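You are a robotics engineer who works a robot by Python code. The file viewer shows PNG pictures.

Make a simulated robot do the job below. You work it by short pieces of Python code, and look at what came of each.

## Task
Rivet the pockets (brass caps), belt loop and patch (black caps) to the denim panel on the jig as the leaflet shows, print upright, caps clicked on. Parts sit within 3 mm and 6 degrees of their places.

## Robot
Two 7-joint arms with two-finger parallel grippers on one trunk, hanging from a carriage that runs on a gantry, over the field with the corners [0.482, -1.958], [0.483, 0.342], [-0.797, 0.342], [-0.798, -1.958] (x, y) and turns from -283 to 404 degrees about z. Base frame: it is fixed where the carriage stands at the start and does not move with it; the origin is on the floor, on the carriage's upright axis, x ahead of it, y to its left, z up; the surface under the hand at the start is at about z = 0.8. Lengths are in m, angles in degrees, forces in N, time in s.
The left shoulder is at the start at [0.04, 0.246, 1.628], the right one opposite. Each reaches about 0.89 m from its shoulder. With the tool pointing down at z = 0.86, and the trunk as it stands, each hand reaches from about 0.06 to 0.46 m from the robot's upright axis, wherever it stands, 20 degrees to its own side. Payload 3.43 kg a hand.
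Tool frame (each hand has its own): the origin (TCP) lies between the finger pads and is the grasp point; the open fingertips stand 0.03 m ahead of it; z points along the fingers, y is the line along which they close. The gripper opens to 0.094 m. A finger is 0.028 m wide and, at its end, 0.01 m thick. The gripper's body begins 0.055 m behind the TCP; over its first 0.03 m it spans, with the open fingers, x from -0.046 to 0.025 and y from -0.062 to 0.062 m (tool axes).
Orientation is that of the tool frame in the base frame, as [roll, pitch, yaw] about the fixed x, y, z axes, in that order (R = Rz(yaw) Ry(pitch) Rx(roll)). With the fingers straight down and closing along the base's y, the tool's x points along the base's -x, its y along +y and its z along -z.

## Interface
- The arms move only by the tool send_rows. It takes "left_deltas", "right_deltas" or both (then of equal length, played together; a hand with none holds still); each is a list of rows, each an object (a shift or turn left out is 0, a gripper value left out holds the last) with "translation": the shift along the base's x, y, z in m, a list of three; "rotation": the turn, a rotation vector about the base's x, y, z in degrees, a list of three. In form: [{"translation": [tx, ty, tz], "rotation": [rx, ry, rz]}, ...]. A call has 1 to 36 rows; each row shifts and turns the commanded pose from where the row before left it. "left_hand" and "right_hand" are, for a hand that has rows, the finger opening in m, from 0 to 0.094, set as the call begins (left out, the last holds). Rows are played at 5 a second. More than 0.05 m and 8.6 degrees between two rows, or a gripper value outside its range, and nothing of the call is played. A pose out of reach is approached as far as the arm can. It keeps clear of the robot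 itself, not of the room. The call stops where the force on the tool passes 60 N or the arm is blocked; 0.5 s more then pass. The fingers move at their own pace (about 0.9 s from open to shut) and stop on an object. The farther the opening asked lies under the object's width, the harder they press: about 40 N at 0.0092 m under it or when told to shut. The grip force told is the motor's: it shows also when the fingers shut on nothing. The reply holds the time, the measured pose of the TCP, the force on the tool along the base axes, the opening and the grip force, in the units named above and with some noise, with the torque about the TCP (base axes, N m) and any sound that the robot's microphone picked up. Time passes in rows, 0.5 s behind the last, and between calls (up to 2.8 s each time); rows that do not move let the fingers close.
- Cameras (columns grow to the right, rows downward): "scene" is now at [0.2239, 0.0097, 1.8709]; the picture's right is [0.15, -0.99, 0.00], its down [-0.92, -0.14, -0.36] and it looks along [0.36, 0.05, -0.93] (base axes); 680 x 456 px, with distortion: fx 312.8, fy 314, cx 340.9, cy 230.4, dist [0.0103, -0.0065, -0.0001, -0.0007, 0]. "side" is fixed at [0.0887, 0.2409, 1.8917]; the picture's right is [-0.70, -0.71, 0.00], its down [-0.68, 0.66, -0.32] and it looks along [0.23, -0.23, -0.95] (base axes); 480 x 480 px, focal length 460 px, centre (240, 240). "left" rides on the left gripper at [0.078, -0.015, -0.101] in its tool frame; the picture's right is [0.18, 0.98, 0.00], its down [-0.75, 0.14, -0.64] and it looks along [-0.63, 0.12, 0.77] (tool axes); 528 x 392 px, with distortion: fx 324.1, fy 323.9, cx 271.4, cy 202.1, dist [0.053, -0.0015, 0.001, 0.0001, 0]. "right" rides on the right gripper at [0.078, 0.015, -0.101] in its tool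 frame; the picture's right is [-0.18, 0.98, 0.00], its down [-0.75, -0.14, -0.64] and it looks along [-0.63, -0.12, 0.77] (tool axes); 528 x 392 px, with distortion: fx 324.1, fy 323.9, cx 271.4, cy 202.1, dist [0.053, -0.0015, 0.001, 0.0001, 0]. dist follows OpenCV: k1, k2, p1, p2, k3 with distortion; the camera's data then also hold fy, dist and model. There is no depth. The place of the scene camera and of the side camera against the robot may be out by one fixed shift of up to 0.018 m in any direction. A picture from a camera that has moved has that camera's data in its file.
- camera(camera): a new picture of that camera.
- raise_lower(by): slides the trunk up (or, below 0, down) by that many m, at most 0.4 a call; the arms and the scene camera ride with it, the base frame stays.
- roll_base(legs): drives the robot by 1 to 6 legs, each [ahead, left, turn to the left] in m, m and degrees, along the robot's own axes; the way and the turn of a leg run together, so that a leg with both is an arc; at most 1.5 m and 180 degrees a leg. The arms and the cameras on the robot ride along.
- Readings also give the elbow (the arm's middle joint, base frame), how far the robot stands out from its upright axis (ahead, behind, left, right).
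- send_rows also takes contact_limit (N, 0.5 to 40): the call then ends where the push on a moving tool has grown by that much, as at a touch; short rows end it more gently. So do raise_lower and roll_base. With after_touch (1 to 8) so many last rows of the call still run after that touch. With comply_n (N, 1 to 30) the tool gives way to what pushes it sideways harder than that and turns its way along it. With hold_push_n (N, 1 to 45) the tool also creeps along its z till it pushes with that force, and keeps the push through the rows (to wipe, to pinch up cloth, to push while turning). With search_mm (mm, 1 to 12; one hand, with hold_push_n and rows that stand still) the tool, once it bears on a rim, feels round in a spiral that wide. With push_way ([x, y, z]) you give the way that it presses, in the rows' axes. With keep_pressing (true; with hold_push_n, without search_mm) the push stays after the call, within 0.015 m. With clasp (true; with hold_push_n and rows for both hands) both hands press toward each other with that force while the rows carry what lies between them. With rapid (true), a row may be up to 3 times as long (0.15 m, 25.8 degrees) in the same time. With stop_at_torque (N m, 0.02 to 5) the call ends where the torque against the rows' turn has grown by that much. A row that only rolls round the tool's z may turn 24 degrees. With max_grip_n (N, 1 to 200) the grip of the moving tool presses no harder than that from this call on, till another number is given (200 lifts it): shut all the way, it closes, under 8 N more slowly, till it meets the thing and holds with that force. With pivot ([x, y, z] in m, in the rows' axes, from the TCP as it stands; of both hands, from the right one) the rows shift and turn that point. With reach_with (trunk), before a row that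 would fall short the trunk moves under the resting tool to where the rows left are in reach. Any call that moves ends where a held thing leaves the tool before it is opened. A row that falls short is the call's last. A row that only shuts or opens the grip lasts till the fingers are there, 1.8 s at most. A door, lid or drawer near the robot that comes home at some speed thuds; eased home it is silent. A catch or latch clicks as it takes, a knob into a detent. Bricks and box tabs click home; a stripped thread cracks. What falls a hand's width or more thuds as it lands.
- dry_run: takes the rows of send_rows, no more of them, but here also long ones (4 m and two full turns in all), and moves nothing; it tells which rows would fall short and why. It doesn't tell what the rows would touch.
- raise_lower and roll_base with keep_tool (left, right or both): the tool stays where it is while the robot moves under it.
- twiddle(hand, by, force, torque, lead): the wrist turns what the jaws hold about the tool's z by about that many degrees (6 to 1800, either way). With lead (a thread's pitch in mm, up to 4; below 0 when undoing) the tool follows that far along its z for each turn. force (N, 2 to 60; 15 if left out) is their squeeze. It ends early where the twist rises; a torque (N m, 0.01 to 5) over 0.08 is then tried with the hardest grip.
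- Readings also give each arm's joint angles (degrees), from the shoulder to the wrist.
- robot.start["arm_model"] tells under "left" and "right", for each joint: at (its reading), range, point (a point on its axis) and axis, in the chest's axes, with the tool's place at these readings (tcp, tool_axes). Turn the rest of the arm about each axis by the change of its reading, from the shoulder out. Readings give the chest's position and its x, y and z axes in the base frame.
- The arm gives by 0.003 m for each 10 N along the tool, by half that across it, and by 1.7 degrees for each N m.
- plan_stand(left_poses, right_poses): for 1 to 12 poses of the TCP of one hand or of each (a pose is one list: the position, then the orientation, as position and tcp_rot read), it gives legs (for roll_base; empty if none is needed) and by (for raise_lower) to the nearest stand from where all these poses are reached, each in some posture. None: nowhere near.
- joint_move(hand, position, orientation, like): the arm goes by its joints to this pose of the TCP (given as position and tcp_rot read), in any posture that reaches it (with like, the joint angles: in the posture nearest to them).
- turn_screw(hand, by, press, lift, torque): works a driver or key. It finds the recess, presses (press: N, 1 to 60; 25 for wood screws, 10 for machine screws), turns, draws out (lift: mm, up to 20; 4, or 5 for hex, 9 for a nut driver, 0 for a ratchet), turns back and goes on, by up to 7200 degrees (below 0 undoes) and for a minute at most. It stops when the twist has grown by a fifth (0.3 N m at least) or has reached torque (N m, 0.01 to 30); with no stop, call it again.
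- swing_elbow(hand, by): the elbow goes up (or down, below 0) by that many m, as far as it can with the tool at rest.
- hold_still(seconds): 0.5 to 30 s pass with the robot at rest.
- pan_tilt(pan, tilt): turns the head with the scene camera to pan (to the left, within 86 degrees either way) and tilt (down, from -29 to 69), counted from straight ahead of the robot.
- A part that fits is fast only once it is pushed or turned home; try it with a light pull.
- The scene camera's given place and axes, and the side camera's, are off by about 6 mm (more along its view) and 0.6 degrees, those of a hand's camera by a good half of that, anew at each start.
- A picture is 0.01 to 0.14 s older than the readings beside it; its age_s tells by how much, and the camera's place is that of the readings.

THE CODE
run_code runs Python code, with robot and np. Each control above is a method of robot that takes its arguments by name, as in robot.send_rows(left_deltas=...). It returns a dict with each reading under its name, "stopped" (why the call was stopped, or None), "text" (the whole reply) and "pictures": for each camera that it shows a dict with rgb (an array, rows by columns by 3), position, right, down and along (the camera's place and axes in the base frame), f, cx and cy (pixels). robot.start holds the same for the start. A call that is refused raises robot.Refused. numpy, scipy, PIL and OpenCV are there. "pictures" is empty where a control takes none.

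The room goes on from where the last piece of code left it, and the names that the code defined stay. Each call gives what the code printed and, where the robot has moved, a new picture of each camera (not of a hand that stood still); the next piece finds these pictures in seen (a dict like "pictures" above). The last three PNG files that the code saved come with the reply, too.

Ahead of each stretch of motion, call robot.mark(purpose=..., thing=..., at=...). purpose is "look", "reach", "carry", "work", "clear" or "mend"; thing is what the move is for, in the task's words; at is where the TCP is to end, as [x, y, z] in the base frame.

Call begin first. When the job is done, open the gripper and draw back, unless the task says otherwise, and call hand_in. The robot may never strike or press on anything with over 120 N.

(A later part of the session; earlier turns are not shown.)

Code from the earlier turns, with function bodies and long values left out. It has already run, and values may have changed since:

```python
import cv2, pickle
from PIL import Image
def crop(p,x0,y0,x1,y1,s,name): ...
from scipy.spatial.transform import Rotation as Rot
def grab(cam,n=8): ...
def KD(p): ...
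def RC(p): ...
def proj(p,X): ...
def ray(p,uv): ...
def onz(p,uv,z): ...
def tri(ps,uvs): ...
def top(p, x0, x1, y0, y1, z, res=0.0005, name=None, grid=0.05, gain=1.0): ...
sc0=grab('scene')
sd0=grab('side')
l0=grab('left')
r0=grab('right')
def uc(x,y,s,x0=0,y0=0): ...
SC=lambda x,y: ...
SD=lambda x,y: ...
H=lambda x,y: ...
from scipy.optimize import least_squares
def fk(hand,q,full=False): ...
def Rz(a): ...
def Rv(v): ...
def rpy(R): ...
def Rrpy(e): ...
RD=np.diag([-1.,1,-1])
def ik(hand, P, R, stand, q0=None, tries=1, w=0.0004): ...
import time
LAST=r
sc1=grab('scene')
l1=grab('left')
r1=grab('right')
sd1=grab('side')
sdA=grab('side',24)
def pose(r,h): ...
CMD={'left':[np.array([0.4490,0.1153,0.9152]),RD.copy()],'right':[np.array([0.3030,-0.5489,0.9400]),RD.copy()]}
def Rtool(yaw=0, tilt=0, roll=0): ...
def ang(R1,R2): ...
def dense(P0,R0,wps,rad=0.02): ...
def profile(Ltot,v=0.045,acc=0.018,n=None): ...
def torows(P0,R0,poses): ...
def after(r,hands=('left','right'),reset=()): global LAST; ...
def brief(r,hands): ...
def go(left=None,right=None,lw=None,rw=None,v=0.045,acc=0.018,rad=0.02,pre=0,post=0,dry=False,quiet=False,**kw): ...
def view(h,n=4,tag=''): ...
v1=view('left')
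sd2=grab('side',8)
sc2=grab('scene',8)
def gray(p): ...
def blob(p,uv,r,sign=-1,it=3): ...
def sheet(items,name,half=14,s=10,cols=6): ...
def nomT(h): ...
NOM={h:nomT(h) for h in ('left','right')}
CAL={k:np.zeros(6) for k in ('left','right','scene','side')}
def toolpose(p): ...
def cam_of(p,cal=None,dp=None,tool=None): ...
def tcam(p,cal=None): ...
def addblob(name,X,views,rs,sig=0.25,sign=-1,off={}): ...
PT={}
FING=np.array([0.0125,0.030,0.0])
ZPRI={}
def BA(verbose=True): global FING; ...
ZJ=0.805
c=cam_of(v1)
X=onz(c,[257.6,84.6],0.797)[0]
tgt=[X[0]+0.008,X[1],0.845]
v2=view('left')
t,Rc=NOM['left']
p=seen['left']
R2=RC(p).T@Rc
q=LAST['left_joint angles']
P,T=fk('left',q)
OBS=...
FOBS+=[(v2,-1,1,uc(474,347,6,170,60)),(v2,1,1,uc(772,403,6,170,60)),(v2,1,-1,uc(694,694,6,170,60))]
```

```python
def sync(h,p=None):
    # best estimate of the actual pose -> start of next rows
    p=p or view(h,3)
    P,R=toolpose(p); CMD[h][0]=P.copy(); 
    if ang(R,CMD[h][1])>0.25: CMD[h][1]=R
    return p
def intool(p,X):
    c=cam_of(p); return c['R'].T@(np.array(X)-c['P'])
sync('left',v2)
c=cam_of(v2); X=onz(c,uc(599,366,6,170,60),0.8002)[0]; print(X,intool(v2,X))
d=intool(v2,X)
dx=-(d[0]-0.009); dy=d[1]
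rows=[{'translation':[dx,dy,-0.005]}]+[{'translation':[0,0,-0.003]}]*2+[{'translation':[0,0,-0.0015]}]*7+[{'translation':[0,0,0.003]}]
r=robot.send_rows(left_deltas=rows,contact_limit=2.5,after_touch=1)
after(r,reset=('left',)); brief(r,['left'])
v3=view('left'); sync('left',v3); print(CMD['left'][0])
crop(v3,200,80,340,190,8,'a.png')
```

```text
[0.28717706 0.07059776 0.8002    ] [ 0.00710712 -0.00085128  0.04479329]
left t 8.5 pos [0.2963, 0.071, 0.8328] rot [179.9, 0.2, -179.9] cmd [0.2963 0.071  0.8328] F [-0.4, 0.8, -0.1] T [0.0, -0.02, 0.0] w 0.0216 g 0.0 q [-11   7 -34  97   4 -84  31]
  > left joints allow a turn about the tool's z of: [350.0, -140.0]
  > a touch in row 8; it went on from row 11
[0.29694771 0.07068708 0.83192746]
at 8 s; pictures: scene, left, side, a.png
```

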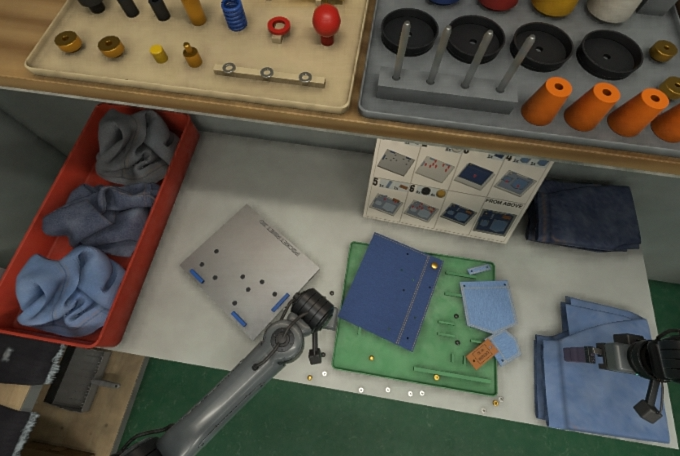

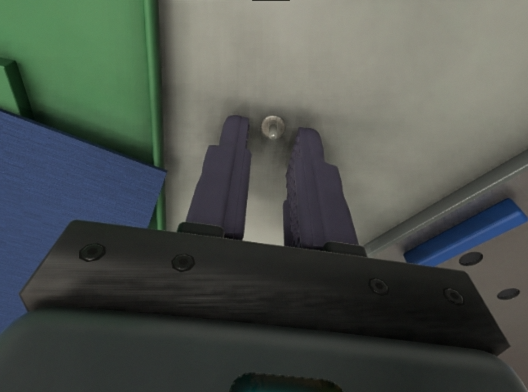

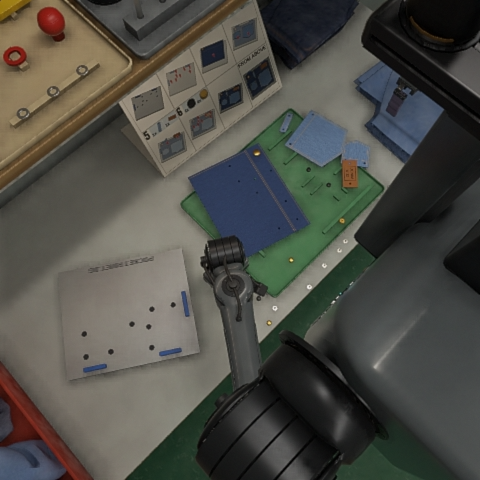

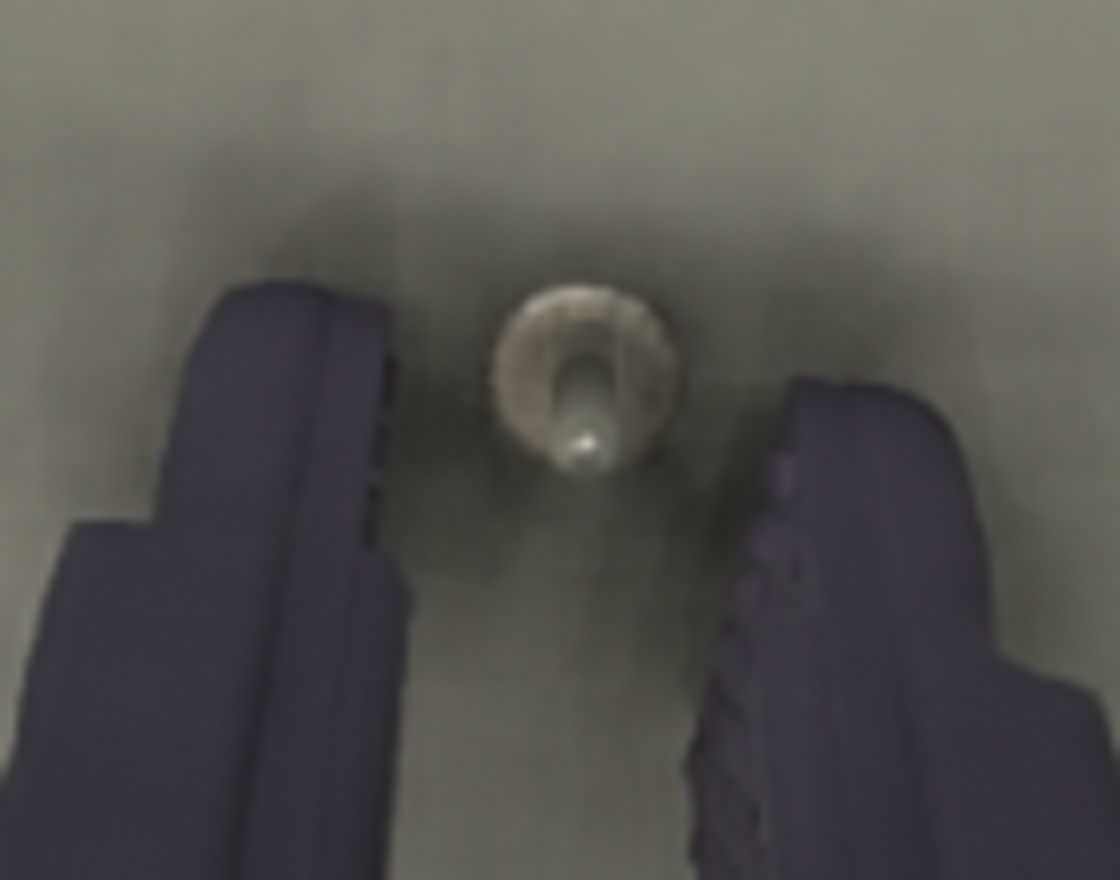

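```python
from scipy.ndimage import map_coordinates, gaussian_filter1d
def circ(c,X,r0,sign,dr=0.002,angs=None,fixr=None,ch=None,it=2,show=None,minq=0.25):
    # circle on plane z=X[2]; sign=+1: brighter outside
    g=c['rgb'].astype(float); g=g.mean(2) if ch is None else g@np.array(ch,float)
    X=np.array(X,float); angs=np.radians(np.arange(0,360,6) if angs is None else angs); r=r0
    for k in range(it):
        rr=np.arange(r-dr,r+dr,0.00005); E=[]; W=[]
        for a in angs:
            d=np.array([np.cos(a),np.sin(a),0]); uv=proj(c,X+rr[:,None]*d)
            pr=gaussian_filter1d(map_coordinates(g,[uv[:,1],uv[:,0]],order=1,mode='nearest'),4,order=1,mode='nearest')*sign
            i=np.argmax(pr); E.append(X[:2]+rr[i]*d[:2]); W.append(pr[i] if 2<i<len(rr)-3 else 0)
        E=np.array(E); W=np.array(W); ok=W>minq*np.percentile(W,75)
        f=lambda x: np.linalg.norm(E[ok]-x[:2],axis=1)-(fixr or x[2])
        o=least_squares(f,[X[0],X[1],r],loss='cauchy',f_scale=0.00015,x_scale=.001)
        X[:2]=o.x[:2]; r=fixr or o.x[2]; dr=max(dr*.6,0.0008)
    return X,r,np.mean(np.abs(o.fun)<0.0003)*ok.mean()
def overlay(c,circles,name=None,half=45,s=8,center=None,gain=True):
    uv0=proj(c,circles[0][0])[0] if center is None else center; x0,y0=int(uv0[0])-half,int(uv0[1])-half
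    im=cv2.copyMakeBorder(c['rgb'],200,200,200,200,cv2.BORDER_CONSTANT)[y0+200:y0+200+2*half,x0+200:x0+200+2*half].astype(float)
    if gain: im=255*np.clip(im/np.percentile(im,99.5),0,1)**0.7
    im=cv2.resize(im.astype(np.uint8),None,fx=s,fy=s,interpolation=cv2.INTER_CUBIC)
    cols=[(255,0,0),(0,255,0),(0,255,255),(255,255,0)]
    for j,(X,r_) in enumerate(circles):
        a=np.radians(np.arange(0,360,10)); uv=(proj(c,np.array(X)+r_*np.c_[np.cos(a),np.sin(a),0*a])-[x0,y0]+.5)*s-.5
        for u in uv: cv2.circle(im,(int(round(u[0])),int(round(u[1]))),1,cols[j%4],-1)
    if name: Image.fromarray(im).save(name)
    return im
ZT=0.800
ims=[]
for p in (v1,v2,v3):
    c=cam_of(p); X,rr,q=circ(c,[0.2872,0.0706,ZT+0.001],0.0055,-1,dr=0.0012); print(np.round(X,4),round(rr,5),q,np.round(intool(p,X),4)); ims.append(overlay(c,[(X,rr)],half=20,s=8))
for p in (v1,v2,v3):
    c=cam_of(p); X,rr,q=circ(c,PT['Jc1'],0.006,1); print(np.round(X,4),round(rr,5),q); ims.append(overlay(c,[(X,rr)],half=20,s=8))
Image.fromarray(np.vstack([np.hstack(ims[:3]),np.hstack(ims[3:])])).save('a.png')
r=go(left=[],lw=0.0,pre=4,max_grip_n=15)
v4=view('left'); sync('left',v4)
robot.mark(purpose="carry",thing="rivet post to its jig seat",at=[0.445,0.393,0.8415])
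P=CMD['left'][0]; T=PT['Jp2']
r=go(left=[(P+[0,0,0.045],RD),([T[0]+0.0095,T[1],0.875],RD),([T[0]+0.0095,T[1],0.864],RD)],rad=0.03)
v5=view('left'); sync('left',v5)
Image.fromarray(np.hstack([overlay(cam_of(p),[],center=(272,115),half=40,s=8) for p in (v4,v5)])).save('b.png')
```

```text
[0.2869 0.0706 0.801 ] 0.00544 1.0 [ 0.0089 -0.0087  0.0854]
[0.2868 0.0706 0.801 ] 0.00548 0.85 [ 0.0075 -0.0008  0.044 ]
[0.2859 0.0707 0.801 ] 0.00546 0.8666666666666666 [ 0.0112 -0.      0.0309]
[0.3447 0.2016 0.8107] 0.00648 0.95
[0.3448 0.2018 0.8107] 0.00647 0.9333333333333333
[0.3439 0.2015 0.8107] 0.00646 0.9833333333333333
left t 10.8 pos [0.2963, 0.071, 0.8328] rot [179.9, 0.2, -179.9] cmd [0.2969 0.0707 0.8319] F [0.1, 0.3, 0.5] T [-0.02, -0.05, -0.01] w 0.0025 g 17.5 q [-11   7 -34  97   4 -84  31]
  > left joints allow a turn about the tool's z of: [350.0, -140.0]
left t 13.7 pos [0.4474, 0.3914, 0.8641] rot [-179.9, -0.3, 180.0] cmd [0.4457 0.3927 0.864 ] F [-0.4, 0.5, 0.7] T [0.03, -0.01, -0.01] w 0.0025 g 17.9 q [  7   3  21  81 -10 -89 -11]
  > left joints allow a turn about the tool's z of: [260.0, -340.0]
at 14 s; pictures: scene, left, side, a.png, b.png
```

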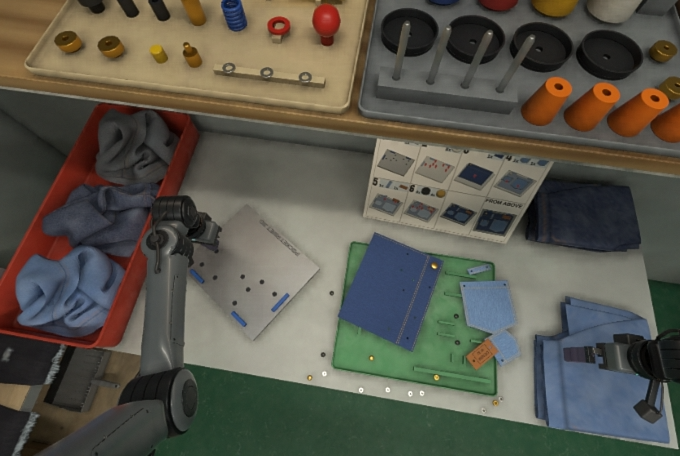

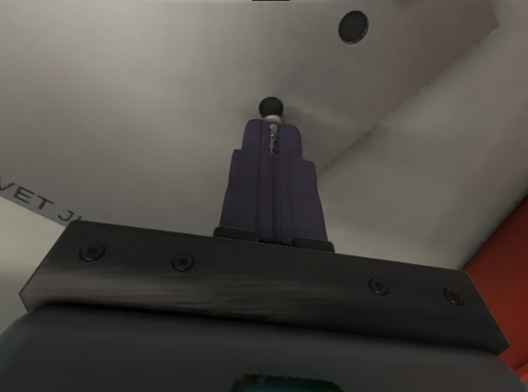

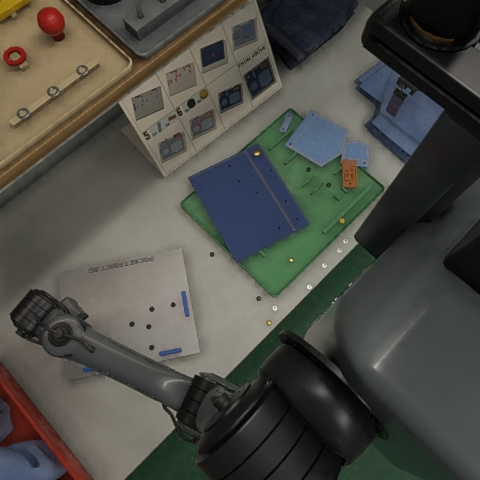

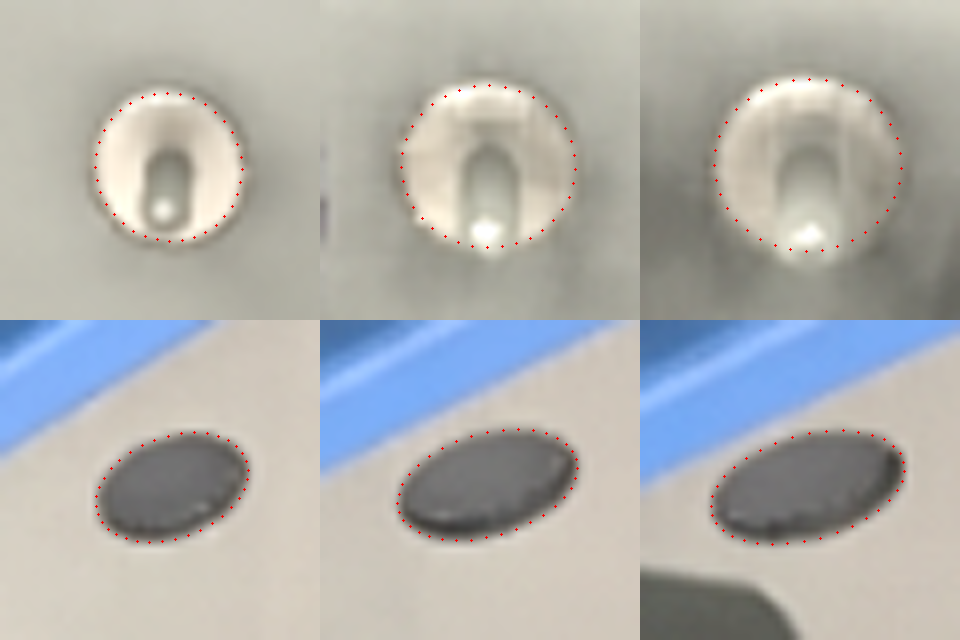

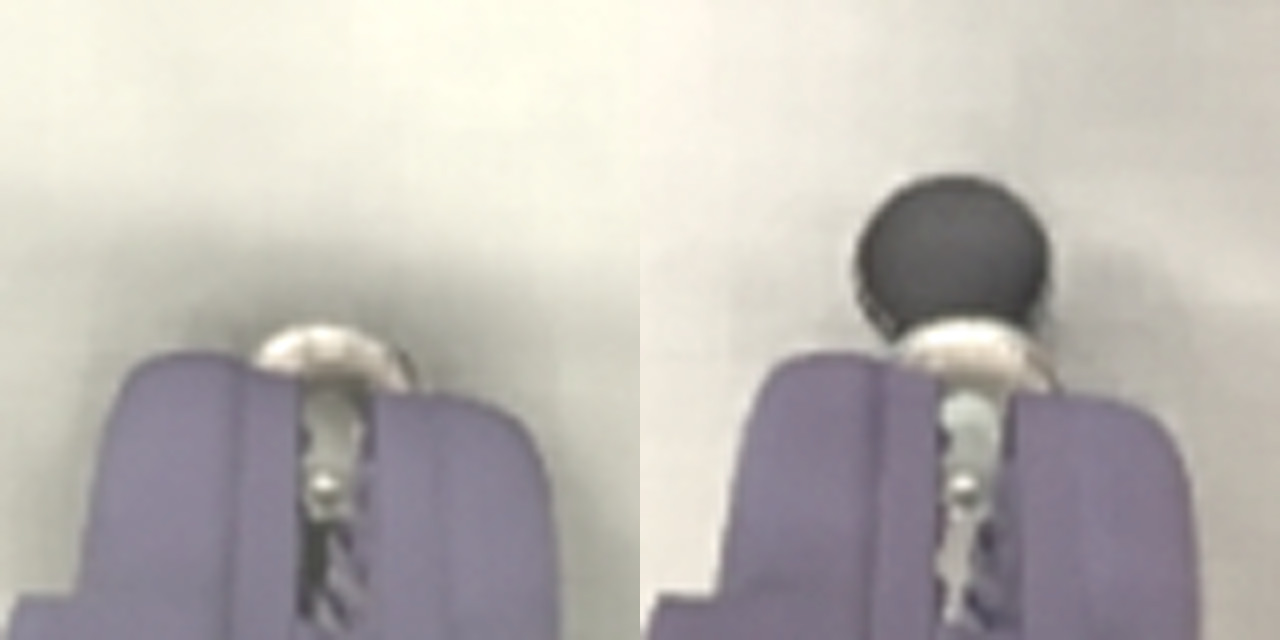

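```python
c=cam_of(v5)
X,rr,q=circ(c,onz(c,(271,108),ZJ)[0],0.0065,1,angs=np.arange(60,301,6)); print(X,rr,q); OBS.append((v5,'Jp2',proj(c,X)[0],0.25))
X2,rr,q=circ(c,onz(c,(353,27),ZJ)[0],0.0065,1); print(X2,rr,q); OBS.append((v5,'Jt2',proj(c,X2)[0],0.25))
for n,p in (('Jc1',v3),('Jc2',v3)):
    cc=cam_of(p); Xx,rr,q=circ(cc,PT[n],0.0065,1); OBS.append((p,n,proj(cc,Xx)[0],0.25))
OBS=[o for o in OBS if not(o[1]=='post0' and 'hand' in o[0])]
for p in (v1,v2,v3):
    cc=cam_of(p); Xx,rr,q=circ(cc,[0.2872,0.0706,ZT+0.001],0.0055,-1,dr=0.0012); OBS.append((p,'post0',proj(cc,Xx)[0],0.3))
ZPRI['post0']=(0.8008,0.0006)
BA()
def heldhead(p,zt=0.0313,guess=(0.011,0.0),r0=0.0055,span=50,sign=-1):
    tc=tcam(p); X,rr,q=circ(tc,[guess[0],guess[1],zt],r0,sign,dr=0.0015,angs=np.arange(-span,span+1,4),fixr=r0); return X,q
print(heldhead(v4),heldhead(v5),intool(v3,PT['post0']))
print(intool(v5,PT['Jp2']))
Xh,_=heldhead(v5)
Image.fromarray(overlay(tcam(v5),[(Xh,0.0055),(intool(v5,PT['Jp2']),0.0065)],half=30,s=12)).save('a.png')
```

```text
[0.43719864 0.39138986 0.81070394] 0.0064583091015363026 0.9268292682926829
[0.39384565 0.42023202 0.81070394] 0.0065350684457685295 1.0
cost 24.315601482802457 286 fing [13.78 29.86  0.77] ZJ 0.8108 +- 0.001
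left [ 2.37  2.38 -7.18  0.31 -0.07 -0.05] [0.47 0.36 0.87 0.11 0.13 0.09]
right [-3.55  1.57  5.67 -0.19  0.24  0.02] [0.59 0.88 0.83 0.29 0.2  0.18]
scene [ 7.6  -3.   -8.98 -0.38  0.3   0.2 ] [3.84 3.15 2.14 0.19 0.24 0.11]
side [  0.78  -6.15 -13.91  -0.12   0.07   0.04] [6.34 4.99 2.98 0.24 0.35 0.1 ]
JFL [0.5951 0.3462 0.8108] [1.1 1.  1. ]
JFR [0.4339 0.0936 0.8108] [0.7 0.6 1. ]
Jc1 [0.3448 0.2014 0.8108] [0.5 0.4 1. ]
Jc2 [0.3719 0.2437 0.8108] [0.6 0.4 1. ]
Jl1 [0.3056 0.3014 0.8108] [0.6 0.5 1. ]
Jl2 [0.346  0.2756 0.8108] [0.6 0.5 1. ]
Jp1 [0.3777 0.2993 0.8108] [0.6 0.5 1. ]
Jp2 [0.4369 0.3917 0.8108] [0.6 0.4 1. ]
Jt1 [0.3635 0.3733 0.8108] [0.6 0.5 1. ]
Jt2 [0.3937 0.4206 0.8108] [0.6 0.5 1. ]
blk0 [0.3737 0.05   0.8006] [1.1 0.7 3.7]
blk1 [0.2165 0.046  0.7996] [0.8 0.7 3.8]
blk2 [ 0.3655 -0.2886  0.8011] [1.1 1.3 2.9]
blk3 [ 0.2993 -0.2929  0.8019] [1.2 2.1 4.9]
loopH1 [ 0.4932 -0.3257  0.8078] [1.5 1.5 3.2]
panBL [0.3136 0.0243 0.812 ] [1.2 0.6 2.1]
panFL [ 0.5619 -0.0434  0.817 ] [1.4 1.  2. ]
panH1 [ 0.5123 -0.1443  0.8142] [1.4 1.7 3.3]
pokH1 [ 0.4487 -0.3057  0.8091] [1.3 1.4 3.1]
post0 [0.2868 0.0706 0.8007] [0.5 0.3 0.6]
('fing', 'left', -1, -1, array([0.04, 0.93]))
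('fing', 'left', 1, -1, array([ 0.21, -0.79]))
(array([ 0.01084325, -0.00024913,  0.0313    ]), np.float64(0.9615384615384616)) (array([ 1.13001220e-02, -8.56682389e-05,  3.13000000e-02]), np.float64(0.8076923076923077)) [1.07266860e-02 6.17720640e-05 3.14920665e-02]
[ 0.00977063 -0.00069634  0.05326859]
at 14 s; pictures: a.png
```

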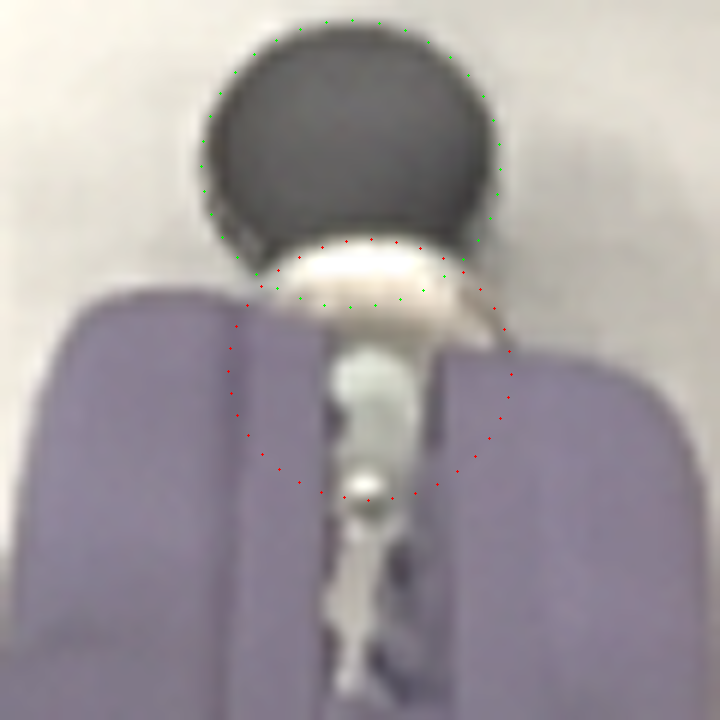

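```python
def rows_down(dxy,dist,over=0.003,fine=0.0015,coarse=0.005,R=None):
    rows=[]; left=dist-0.003; first=True
    n=max(int(np.ceil(left/coarse)),1)
    for i in range(n):
        k=min(2,n); rows.append({'translation':[float(dxy[0]/k) if i<k else 0,float(dxy[1]/k) if i<k else 0,-max(left,0)/n]})
    for i in range(int(np.ceil((min(dist,0.003)+over)/fine))): rows.append({'translation':[0,0,-fine]})
    return rows
def touch(h,dxy,dist,lim=2.0,over=0.003,back=None,**kw):
    rows=rows_down(dxy,dist,over)
    if back is not None: rows.append({'translation':[0,0,back]}); kw['after_touch']=1
    r=robot.send_rows(**{h+'_deltas':rows},contact_limit=lim,**kw)
    after(r,reset=()); R=CMD[h][1]; CMD[h][0]=pose(r,h)[0]; brief(r,[h]); return r
c=cam_of(v5); d=PT['Jp2']-(c['P']+c['R']@[0.0108,0,0.0323]); print(d)
r=touch('left',d[:2],-d[2]+0.0012)
v6=view('left'); sync('left',v6); print(CMD['left'][0])
Image.fromarray(overlay(tcam(v6),[],center=(272,120),half=25,s=16)).save('a.png')
```

```text
[ 0.00090223 -0.00074505 -0.02097277]
left t 15.8 pos [0.4471, 0.3902, 0.8417] rot [-179.9, -0.4, 180.0] cmd [0.4471 0.3902 0.8417] F [0.9, -0.5, 0.5] T [0.03, 0.01, 0.04] w 0.0025 g 17.4 q [  7   4  20  77 -10 -85 -11]
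STOPPED stopped in row 8 (left hand): the force on the tool changed by as much as was asked; the commanded pose now lies on the row's line, as far along as the tool got
  > left joints allow a turn about the tool's z of: [260.0, -340.0]
  > stopped in row 8 (left hand): the force on the tool changed by as much as was asked; the commanded pose now lies on the row's line, as far along as the tool got
[0.44710731 0.39121874 0.84177525]
at 16 s; pictures: scene, left, side, a.png
```

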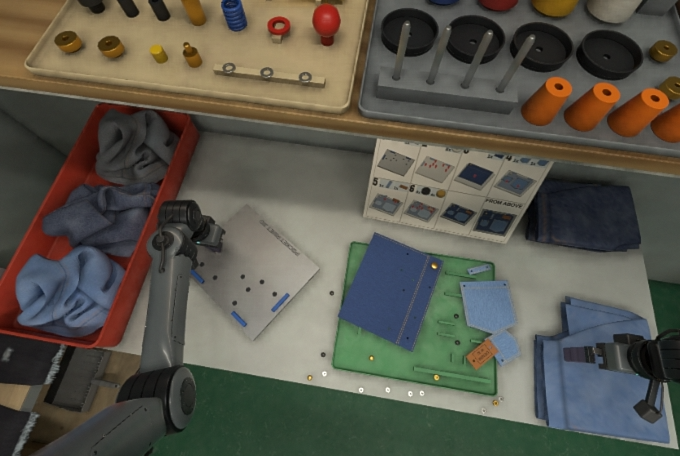

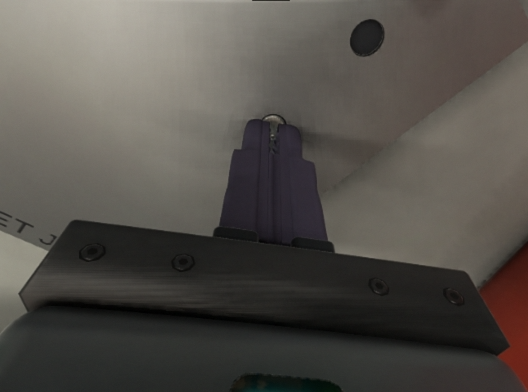

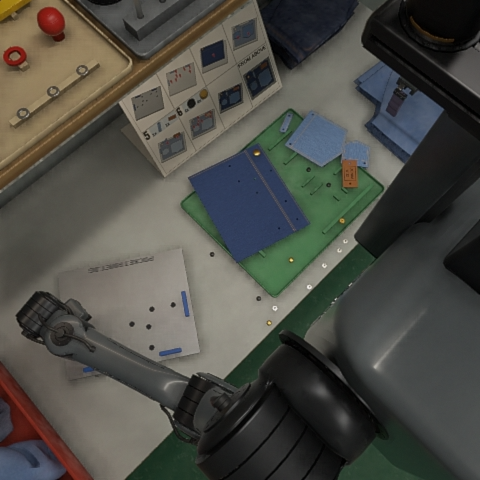

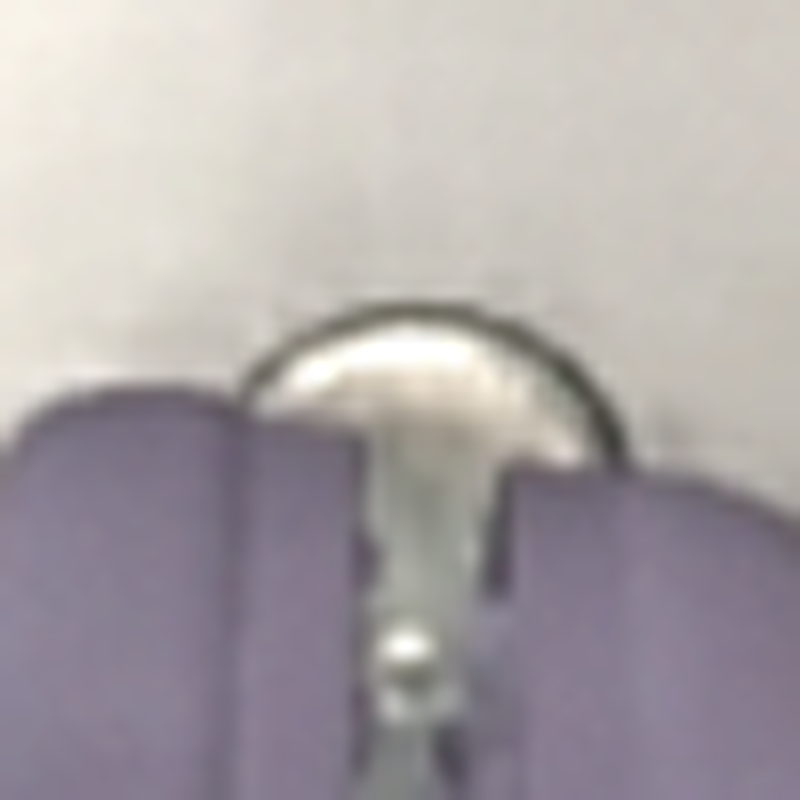

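```python
_brief=brief
def brief(r,hands):
    for h in hands:
        print(h,'t',r['time_s'],'pos',r[h+'_position'],'rot',r[h+'_tcp_rot'],'F',r[h+'_wrist_force'],'T',r[h+'_wrist_torque'],'w',r[h+'_gripper_width'],'g',r[h+'_grasp_force'],'q',np.round(r[h+'_joint angles']).astype(int))
    if r['stopped']: print('STOPPED',r['stopped'][:110])
    known=('time_s','left_','right_','trunk travel','robot x','stands out','chest ','head pan','left joints allow','right joints allow','stopped in row')
    for l in r['text'].split('\n'):
        if not l.startswith(known): print('  >',l)
# rough places of the loose parts from the scene camera
cs=cam_of(sc1)
def fromtop(x,y,z=0.801): return onz(cs,proj(sc1,[x,y,0.8])[0],z)[0]
ROUGH={'post1':fromtop(0.1695,0.0445),'post2':fromtop(0.147,-0.052),'post3':fromtop(0.1575,-0.118),'post4':fromtop(0.1575,-0.174),'post5':fromtop(0.1625,-0.2025),
'post6':fromtop(0.1795,-0.396,0.804),'post7':fromtop(0.148,-0.3535,0.804),'br0':fromtop(0.155,0.0795,0.804),'br1':fromtop(0.224,-0.069,0.806),'br2':fromtop(0.204,-0.236,0.806),'br3':fromtop(0.169,-0.382,0.804)}
for k,v in ROUGH.items(): print(k,np.round(v,4))
robot.mark(purpose="clear",thing="rivet post in its seat",at=list(map(float,CMD['left'][0])))
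r=go(left=[],lw=0.016,pre=2)
v7=view('left')
c=cam_of(v7); Xs,rs,q=circ(c,PT['Jp2'],0.0065,1,dr=0.0008,fixr=0.0065); Xh,rh,q2=circ(c,PT['Jp2']+[0,0,-0.0003],0.0055,-1,dr=0.001,fixr=0.0055); print(Xs,q,Xh,q2,Xh-Xs)
overlay(c,[(Xs,rs),(Xh,rh)],'a.png',half=25,s=16)
T=ROUGH['post1']; P=CMD['left'][0]
tgt=[T[0]+0.0105,T[1],0.852]
robot.mark(purpose="reach",thing="rivet post",at=tgt)
r=go(left=[(P+[0,0,0.04],RD),([tgt[0],tgt[1],0.875],RD),(tgt,RD)],lw=0.02,rad=0.03)
v8=view('left'); sync('left',v8)
crop(v8,130,0,430,200,4,'b.png')
```

```text
post1 [0.1734 0.0349 0.801 ]
post2 [ 0.1514 -0.0606  0.801 ]
post3 [ 0.162 -0.126  0.801]
post4 [ 0.1621 -0.1815  0.801 ]
post5 [ 0.1672 -0.2097  0.801 ]
post6 [ 0.1848 -0.4005  0.804 ]
post7 [ 0.1535 -0.3585  0.804 ]
br0 [0.1592 0.0692 0.804 ]
br1 [ 0.2277 -0.0767  0.806 ]
br2 [ 0.2085 -0.2413  0.806 ]
br3 [ 0.1744 -0.3867  0.804 ]
left t 16.7 pos [0.4472, 0.3905, 0.843] rot [-179.9, -0.4, 180.0] F [-1.4, 0.4, -0.6] T [-0.01, -0.01, -0.01] w 0.0157 g 0.0 q [  7   4  20  77 -10 -85 -11]
[0.43695826 0.39202798 0.8108277 ] 0.2833333333333333 [0.43590962 0.39126594 0.8105277 ] 0.6166666666666667 [-0.00104864 -0.00076204 -0.0003    ]
left t 20.0 pos [0.1857, 0.0343, 0.8544] rot [180.0, 0.2, 179.9] F [-0.2, -0.1, -0.1] T [-0.02, 0.04, 0.01] w 0.0197 g 0.2 q [-13  18 -56 108   9 -85  48]
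at 20 s; pictures: scene, left, side, a.png, b.png
```

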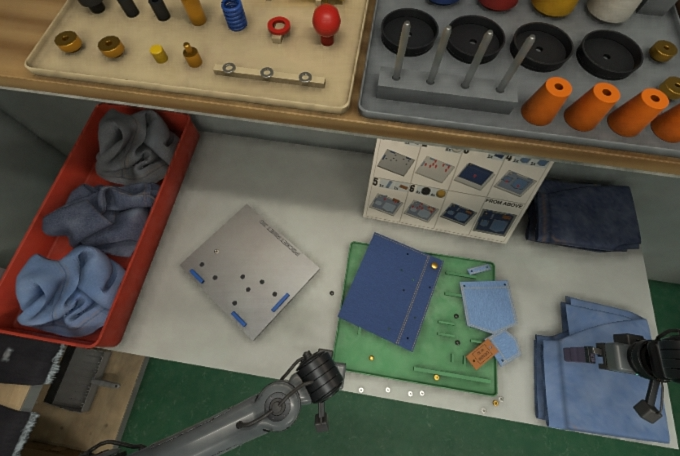

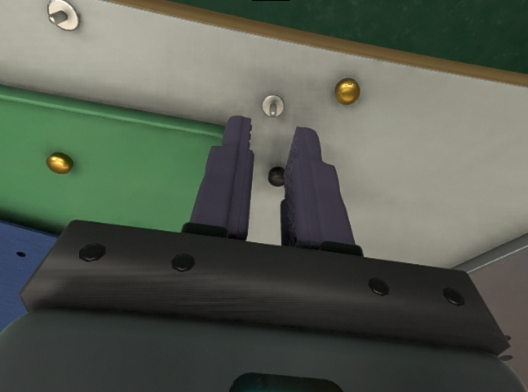

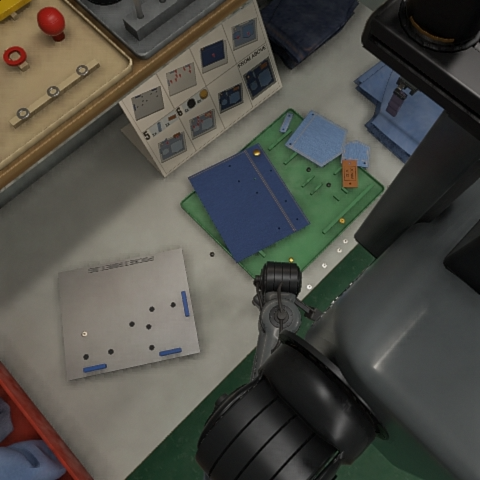

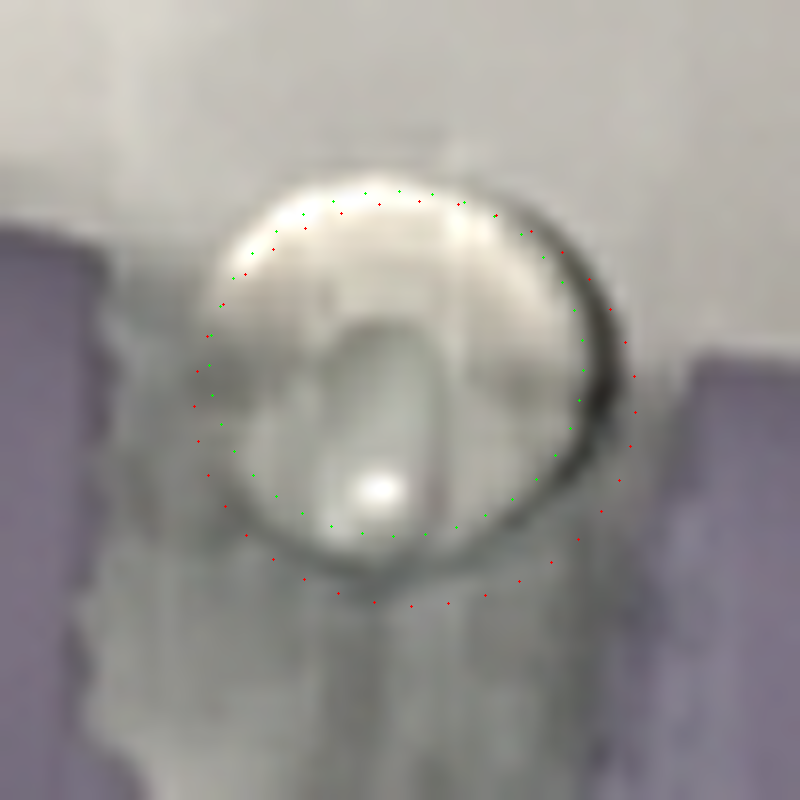

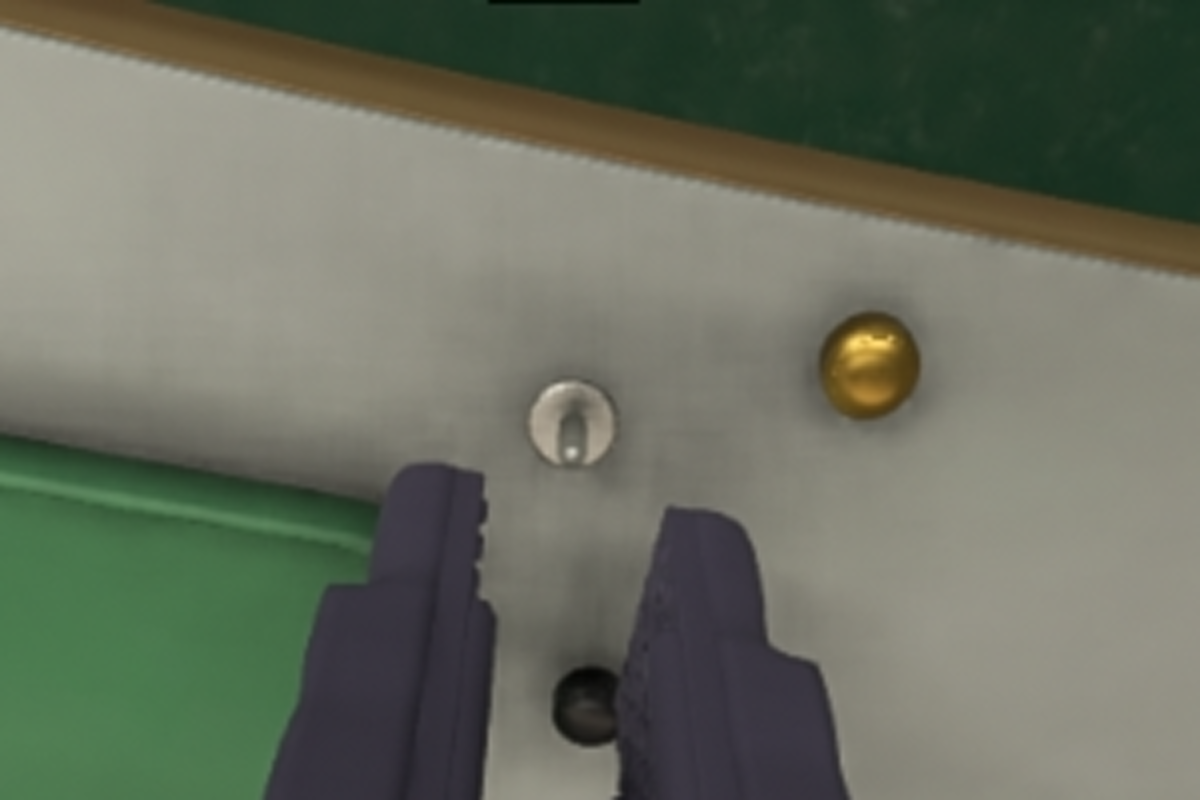

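```python
Image.fromarray(np.hstack([overlay(tcam(p),[],center=(273,126),half=20,s=15) for p in (v6,v7)])).save('a.png')
for p in (v5,v6,v7):
    c=cam_of(p); X,rr,q=circ(c,PT['Jt2'],0.0065,1); print(np.round(X-PT['Jt2'],4),np.round(intool(p,X),4))
def findpost(p,X0):
    c=cam_of(p); X0=np.array([X0[0],X0[1],ZT+0.0008])
    best=None
    for dx in (-.003,0,.003):
        for dy in (-.003,0,.003):
            X,rr,q=circ(c,X0+[dx,dy,0],0.0055,-1,dr=0.0022,fixr=0.00547,angs=np.arange(30,331,10))
            if best is None or q>best[1]: best=(X,q)
    X,rr,q=circ(c,best[0],0.0055,-1,dr=0.001,fixr=0.00547); return X,q
X,q=findpost(v8,ROUGH['post1']); print(X,q,intool(v8,X))
print(findpost(v8,ROUGH['post2']))
Image.fromarray(np.hstack([overlay(cam_of(v8),[(X,.00547)],half=20,s=10),overlay(cam_of(v8),[],center=(347,91),half=20,s=10),overlay(cam_of(v8),[],center=(60,163),half=20,s=10)])).save('b.png')
crop(v8,30,0,100,50,12,'c.png')
```

```text
[ 0. -0.  0.] [0.053  0.0282 0.0535]
[-0.001  -0.0003  0.    ] [0.0542 0.0291 0.0313]
[-0.0007  0.      0.    ] [0.0537 0.0299 0.0316]
[0.17370826 0.03451897 0.8008    ] 0.8666666666666666 [ 1.15768299e-02 -9.76805228e-05  5.30770941e-02]
(array([ 0.15162744, -0.06093019,  0.8008    ]), np.float64(0.7833333333333333))
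at 20 s; pictures: a.png, b.png, c.png
```

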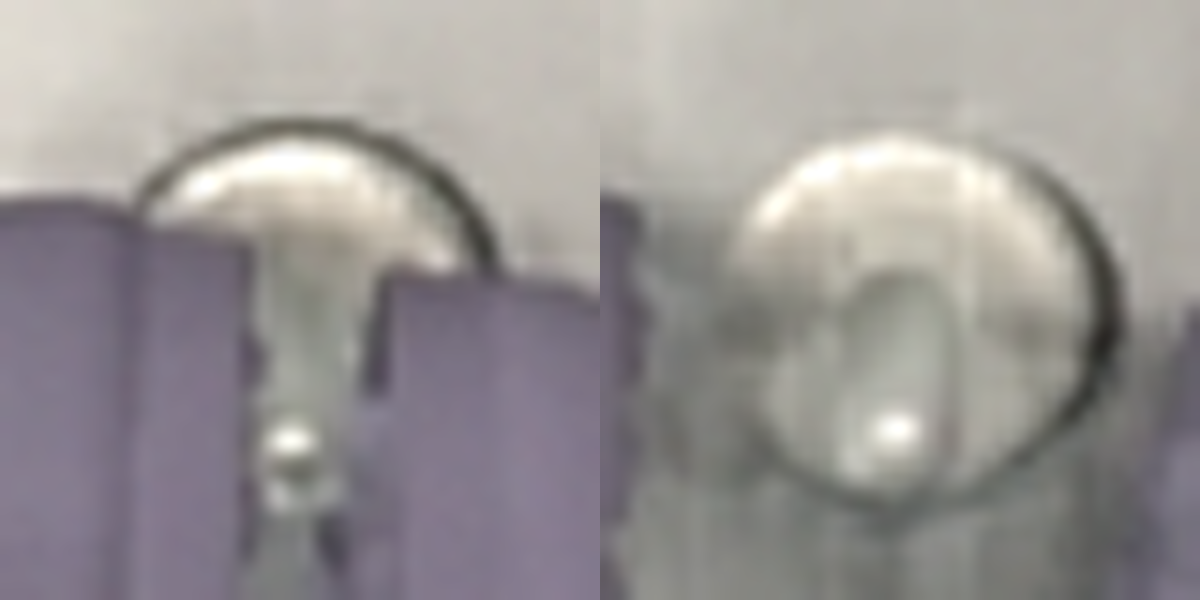

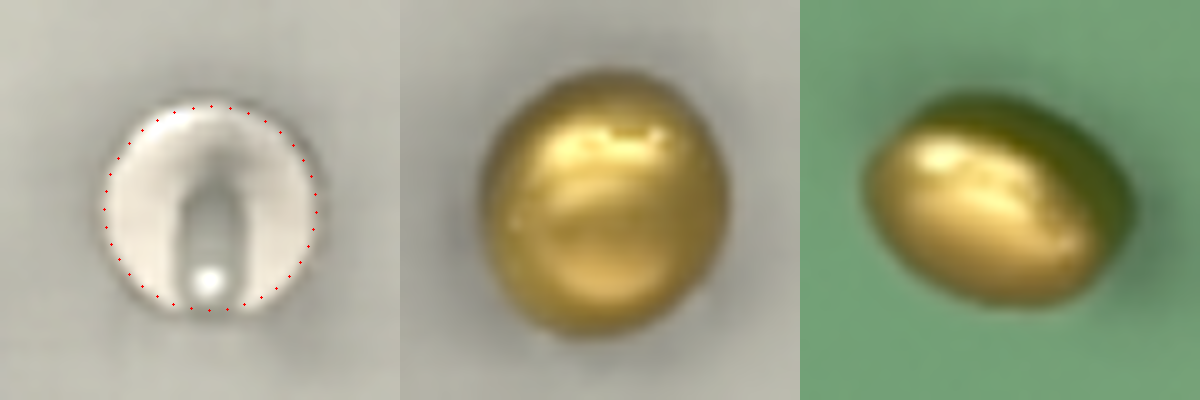

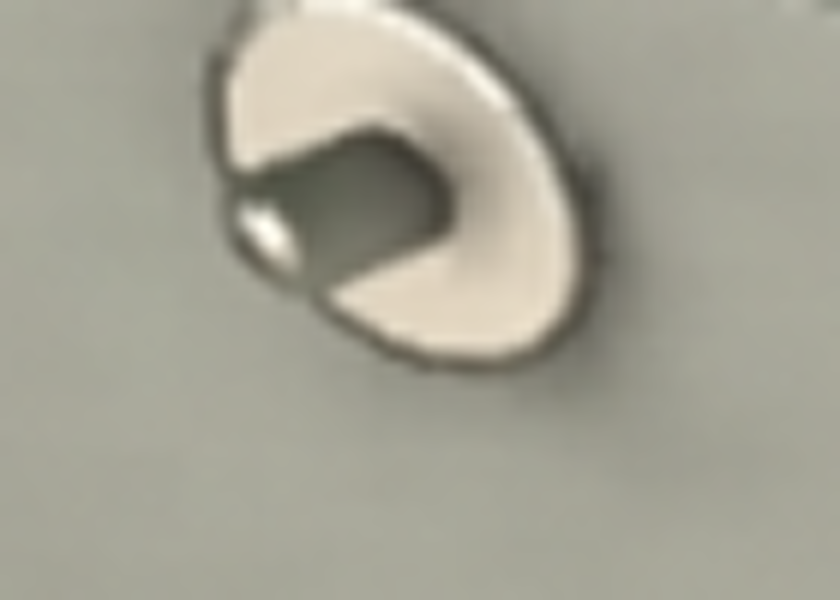

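```python
GX=0.0105; ZG=0.833
def pickpost(p,X,h='left'):
    c=cam_of(p); R=CMD[h][1]; tgt=np.array([X[0],X[1],ZG])-R@[GX,0,0]; tgt[2]=ZG
    d=tgt-c['P']; P=CMD[h][0]
    r=go(**{h:[(P+[d[0],d[1],d[2]*0.45],R),(P+d,R)]},v=0.012,acc=0.006,rad=0.005,quiet=True)
    pv=view(h); sync(h,pv); Xn,q=findpost(pv,X); it=intool(pv,Xn); print('before grip',np.round(it,4),round(q,2))
    r=go(**{h:[],h[0]+'w':0.0},pre=2,max_grip_n=15)
    return pv,it
def carrypost(seat,h='left',gx=GX,yaw=0):
    T=PT[seat]; R=Rtool(yaw); P=CMD[h][0]; e=T-R@[gx,0,0]
    robot.mark(purpose="carry",thing="rivet post to its jig seat",at=[float(e[0]),float(e[1]),0.842])
    r=go(**{h:[(np.r_[P[:2],0.878],None),([e[0],e[1],0.880],R),([e[0],e[1],0.864],R)]},rad=0.03)
    p=view(h); sync(h,p); return p
def seatfit(p,seat):
    c=cam_of(p); a0=np.degrees(np.arctan2(c['R'][1,0],c['R'][0,0]))
    X,rr,q=circ(c,PT[seat],0.0065,1,dr=0.003,angs=a0+np.arange(-115,116,5),fixr=0.0065,it=3); return X,q
pv,it=pickpost(v8,X)
p=carrypost('Jt2',gx=it[0])
Xs,q=seatfit(p,'Jt2'); Xh,qh=heldhead(p,zt=it[2],guess=it[:2]); print(np.round(Xs-PT['Jt2'],4),q,np.round(Xh,4),qh,np.round(intool(p,Xs),4))
Image.fromarray(np.hstack([overlay(tcam(p),[(Xh,0.0055),(intool(p,Xs),0.0065)],half=30,s=10),overlay(cam_of(p),[(PT['Jp2'],0.0065)],half=30,s=10)])).save('a.png')
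```

```text
!! off target left [0.1842 0.0345 0.833 ]
before grip [ 0.0113 -0.0004  0.0404] 0.92
!! off target left [0.1841 0.0347 0.8413]
left t 22.5 pos [0.185, 0.0286, 0.8412] rot [-178.6, 0.7, 179.9] F [-2.6, -4.9, 25.6] T [-0.31, -0.11, -0.08] w 0.0 g 14.0 q [-14  18 -55 106   9 -82  48]
!! off target left [0.4049 0.4206 0.864 ]
left t 25.8 pos [0.404, 0.4253, 0.8549] rot [178.9, -0.6, -179.9] F [-0.7, 0.3, -0.9] T [0.02, -0.03, 0.02] w 0.0 g 13.9 q [  2   3  26  85 -12 -88 -14]
[ 0.0006 -0.0008  0.    ] 0.8510638297872339 [ 0.0122 -0.0005  0.0404] 0.38461538461538464 [ 0.0094 -0.0069  0.0437]
at 26 s; pictures: scene, left, side, a.png
```

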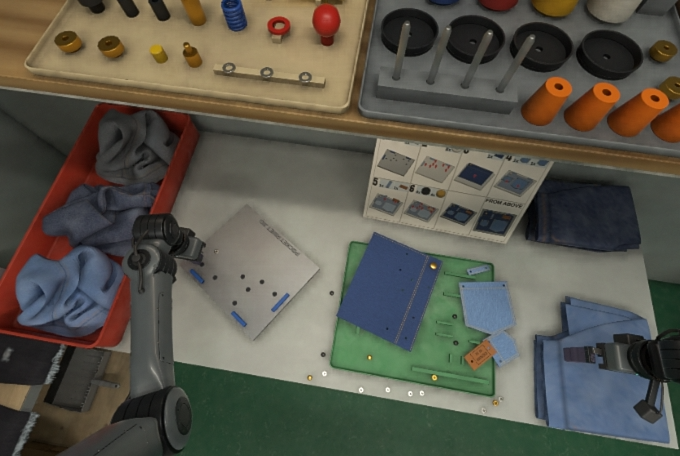

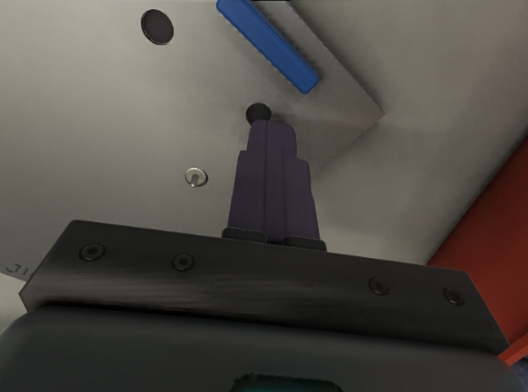

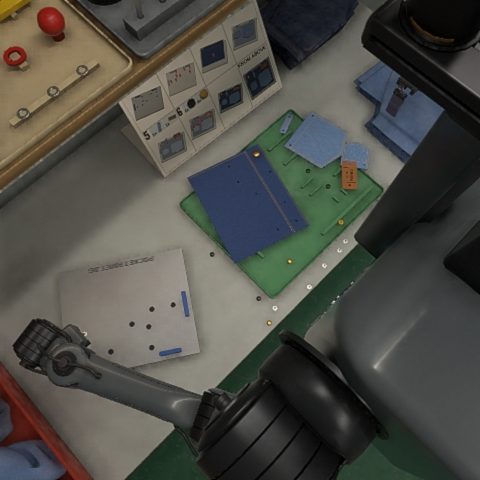

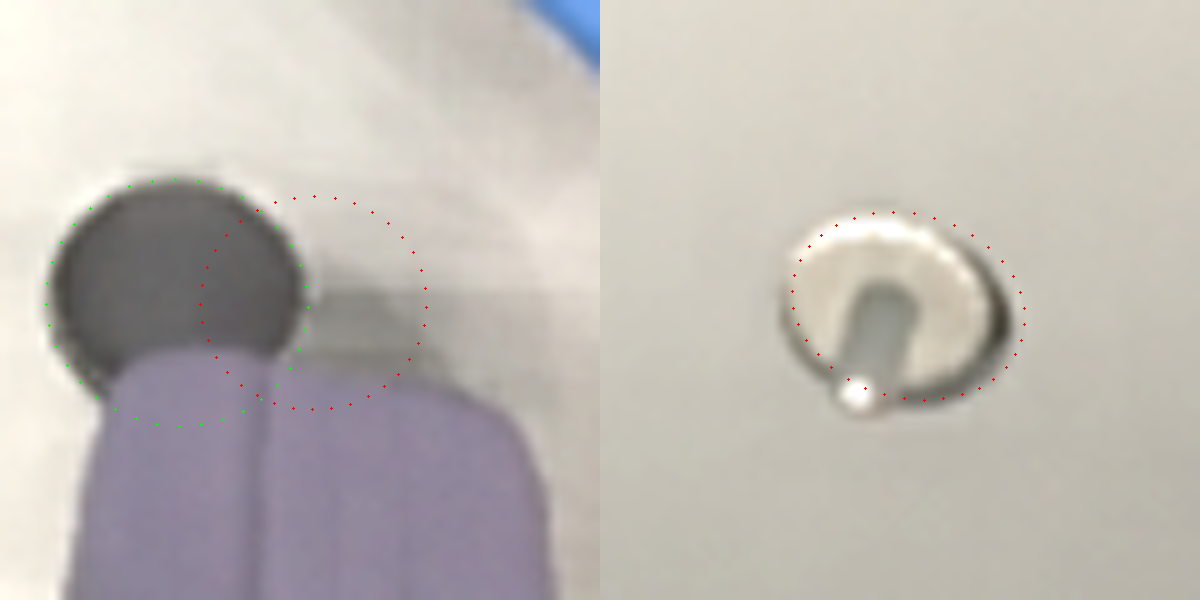

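```python
sc3=grab('scene',12); sc3['cam']='scene'; sd3=grab('side',12); sd3['cam']='side'
top(cam_of(sc3),0.12,0.60,-0.48,0.12,0.808,0.0005,'a.png',grid=0.02)
top(cam_of(v8),0.13,0.25,-0.09,0.09,0.811,0.0002,'b.png',grid=0.02)
print(onz(cam_of(v8),[[0,90],[100,107],[200,126]],0.811))
crop(pv,130,40,430,240,4,'c.png')
```

```text
[[ 1.86795820e-01 -9.05169105e-02  8.11000000e-01]
 [ 1.86175504e-01 -4.78592995e-02  8.11000000e-01]
 [ 1.86863883e-01 -3.79847669e-04  8.11000000e-01]]
at 26 s; pictures: a.png, b.png, c.png
```

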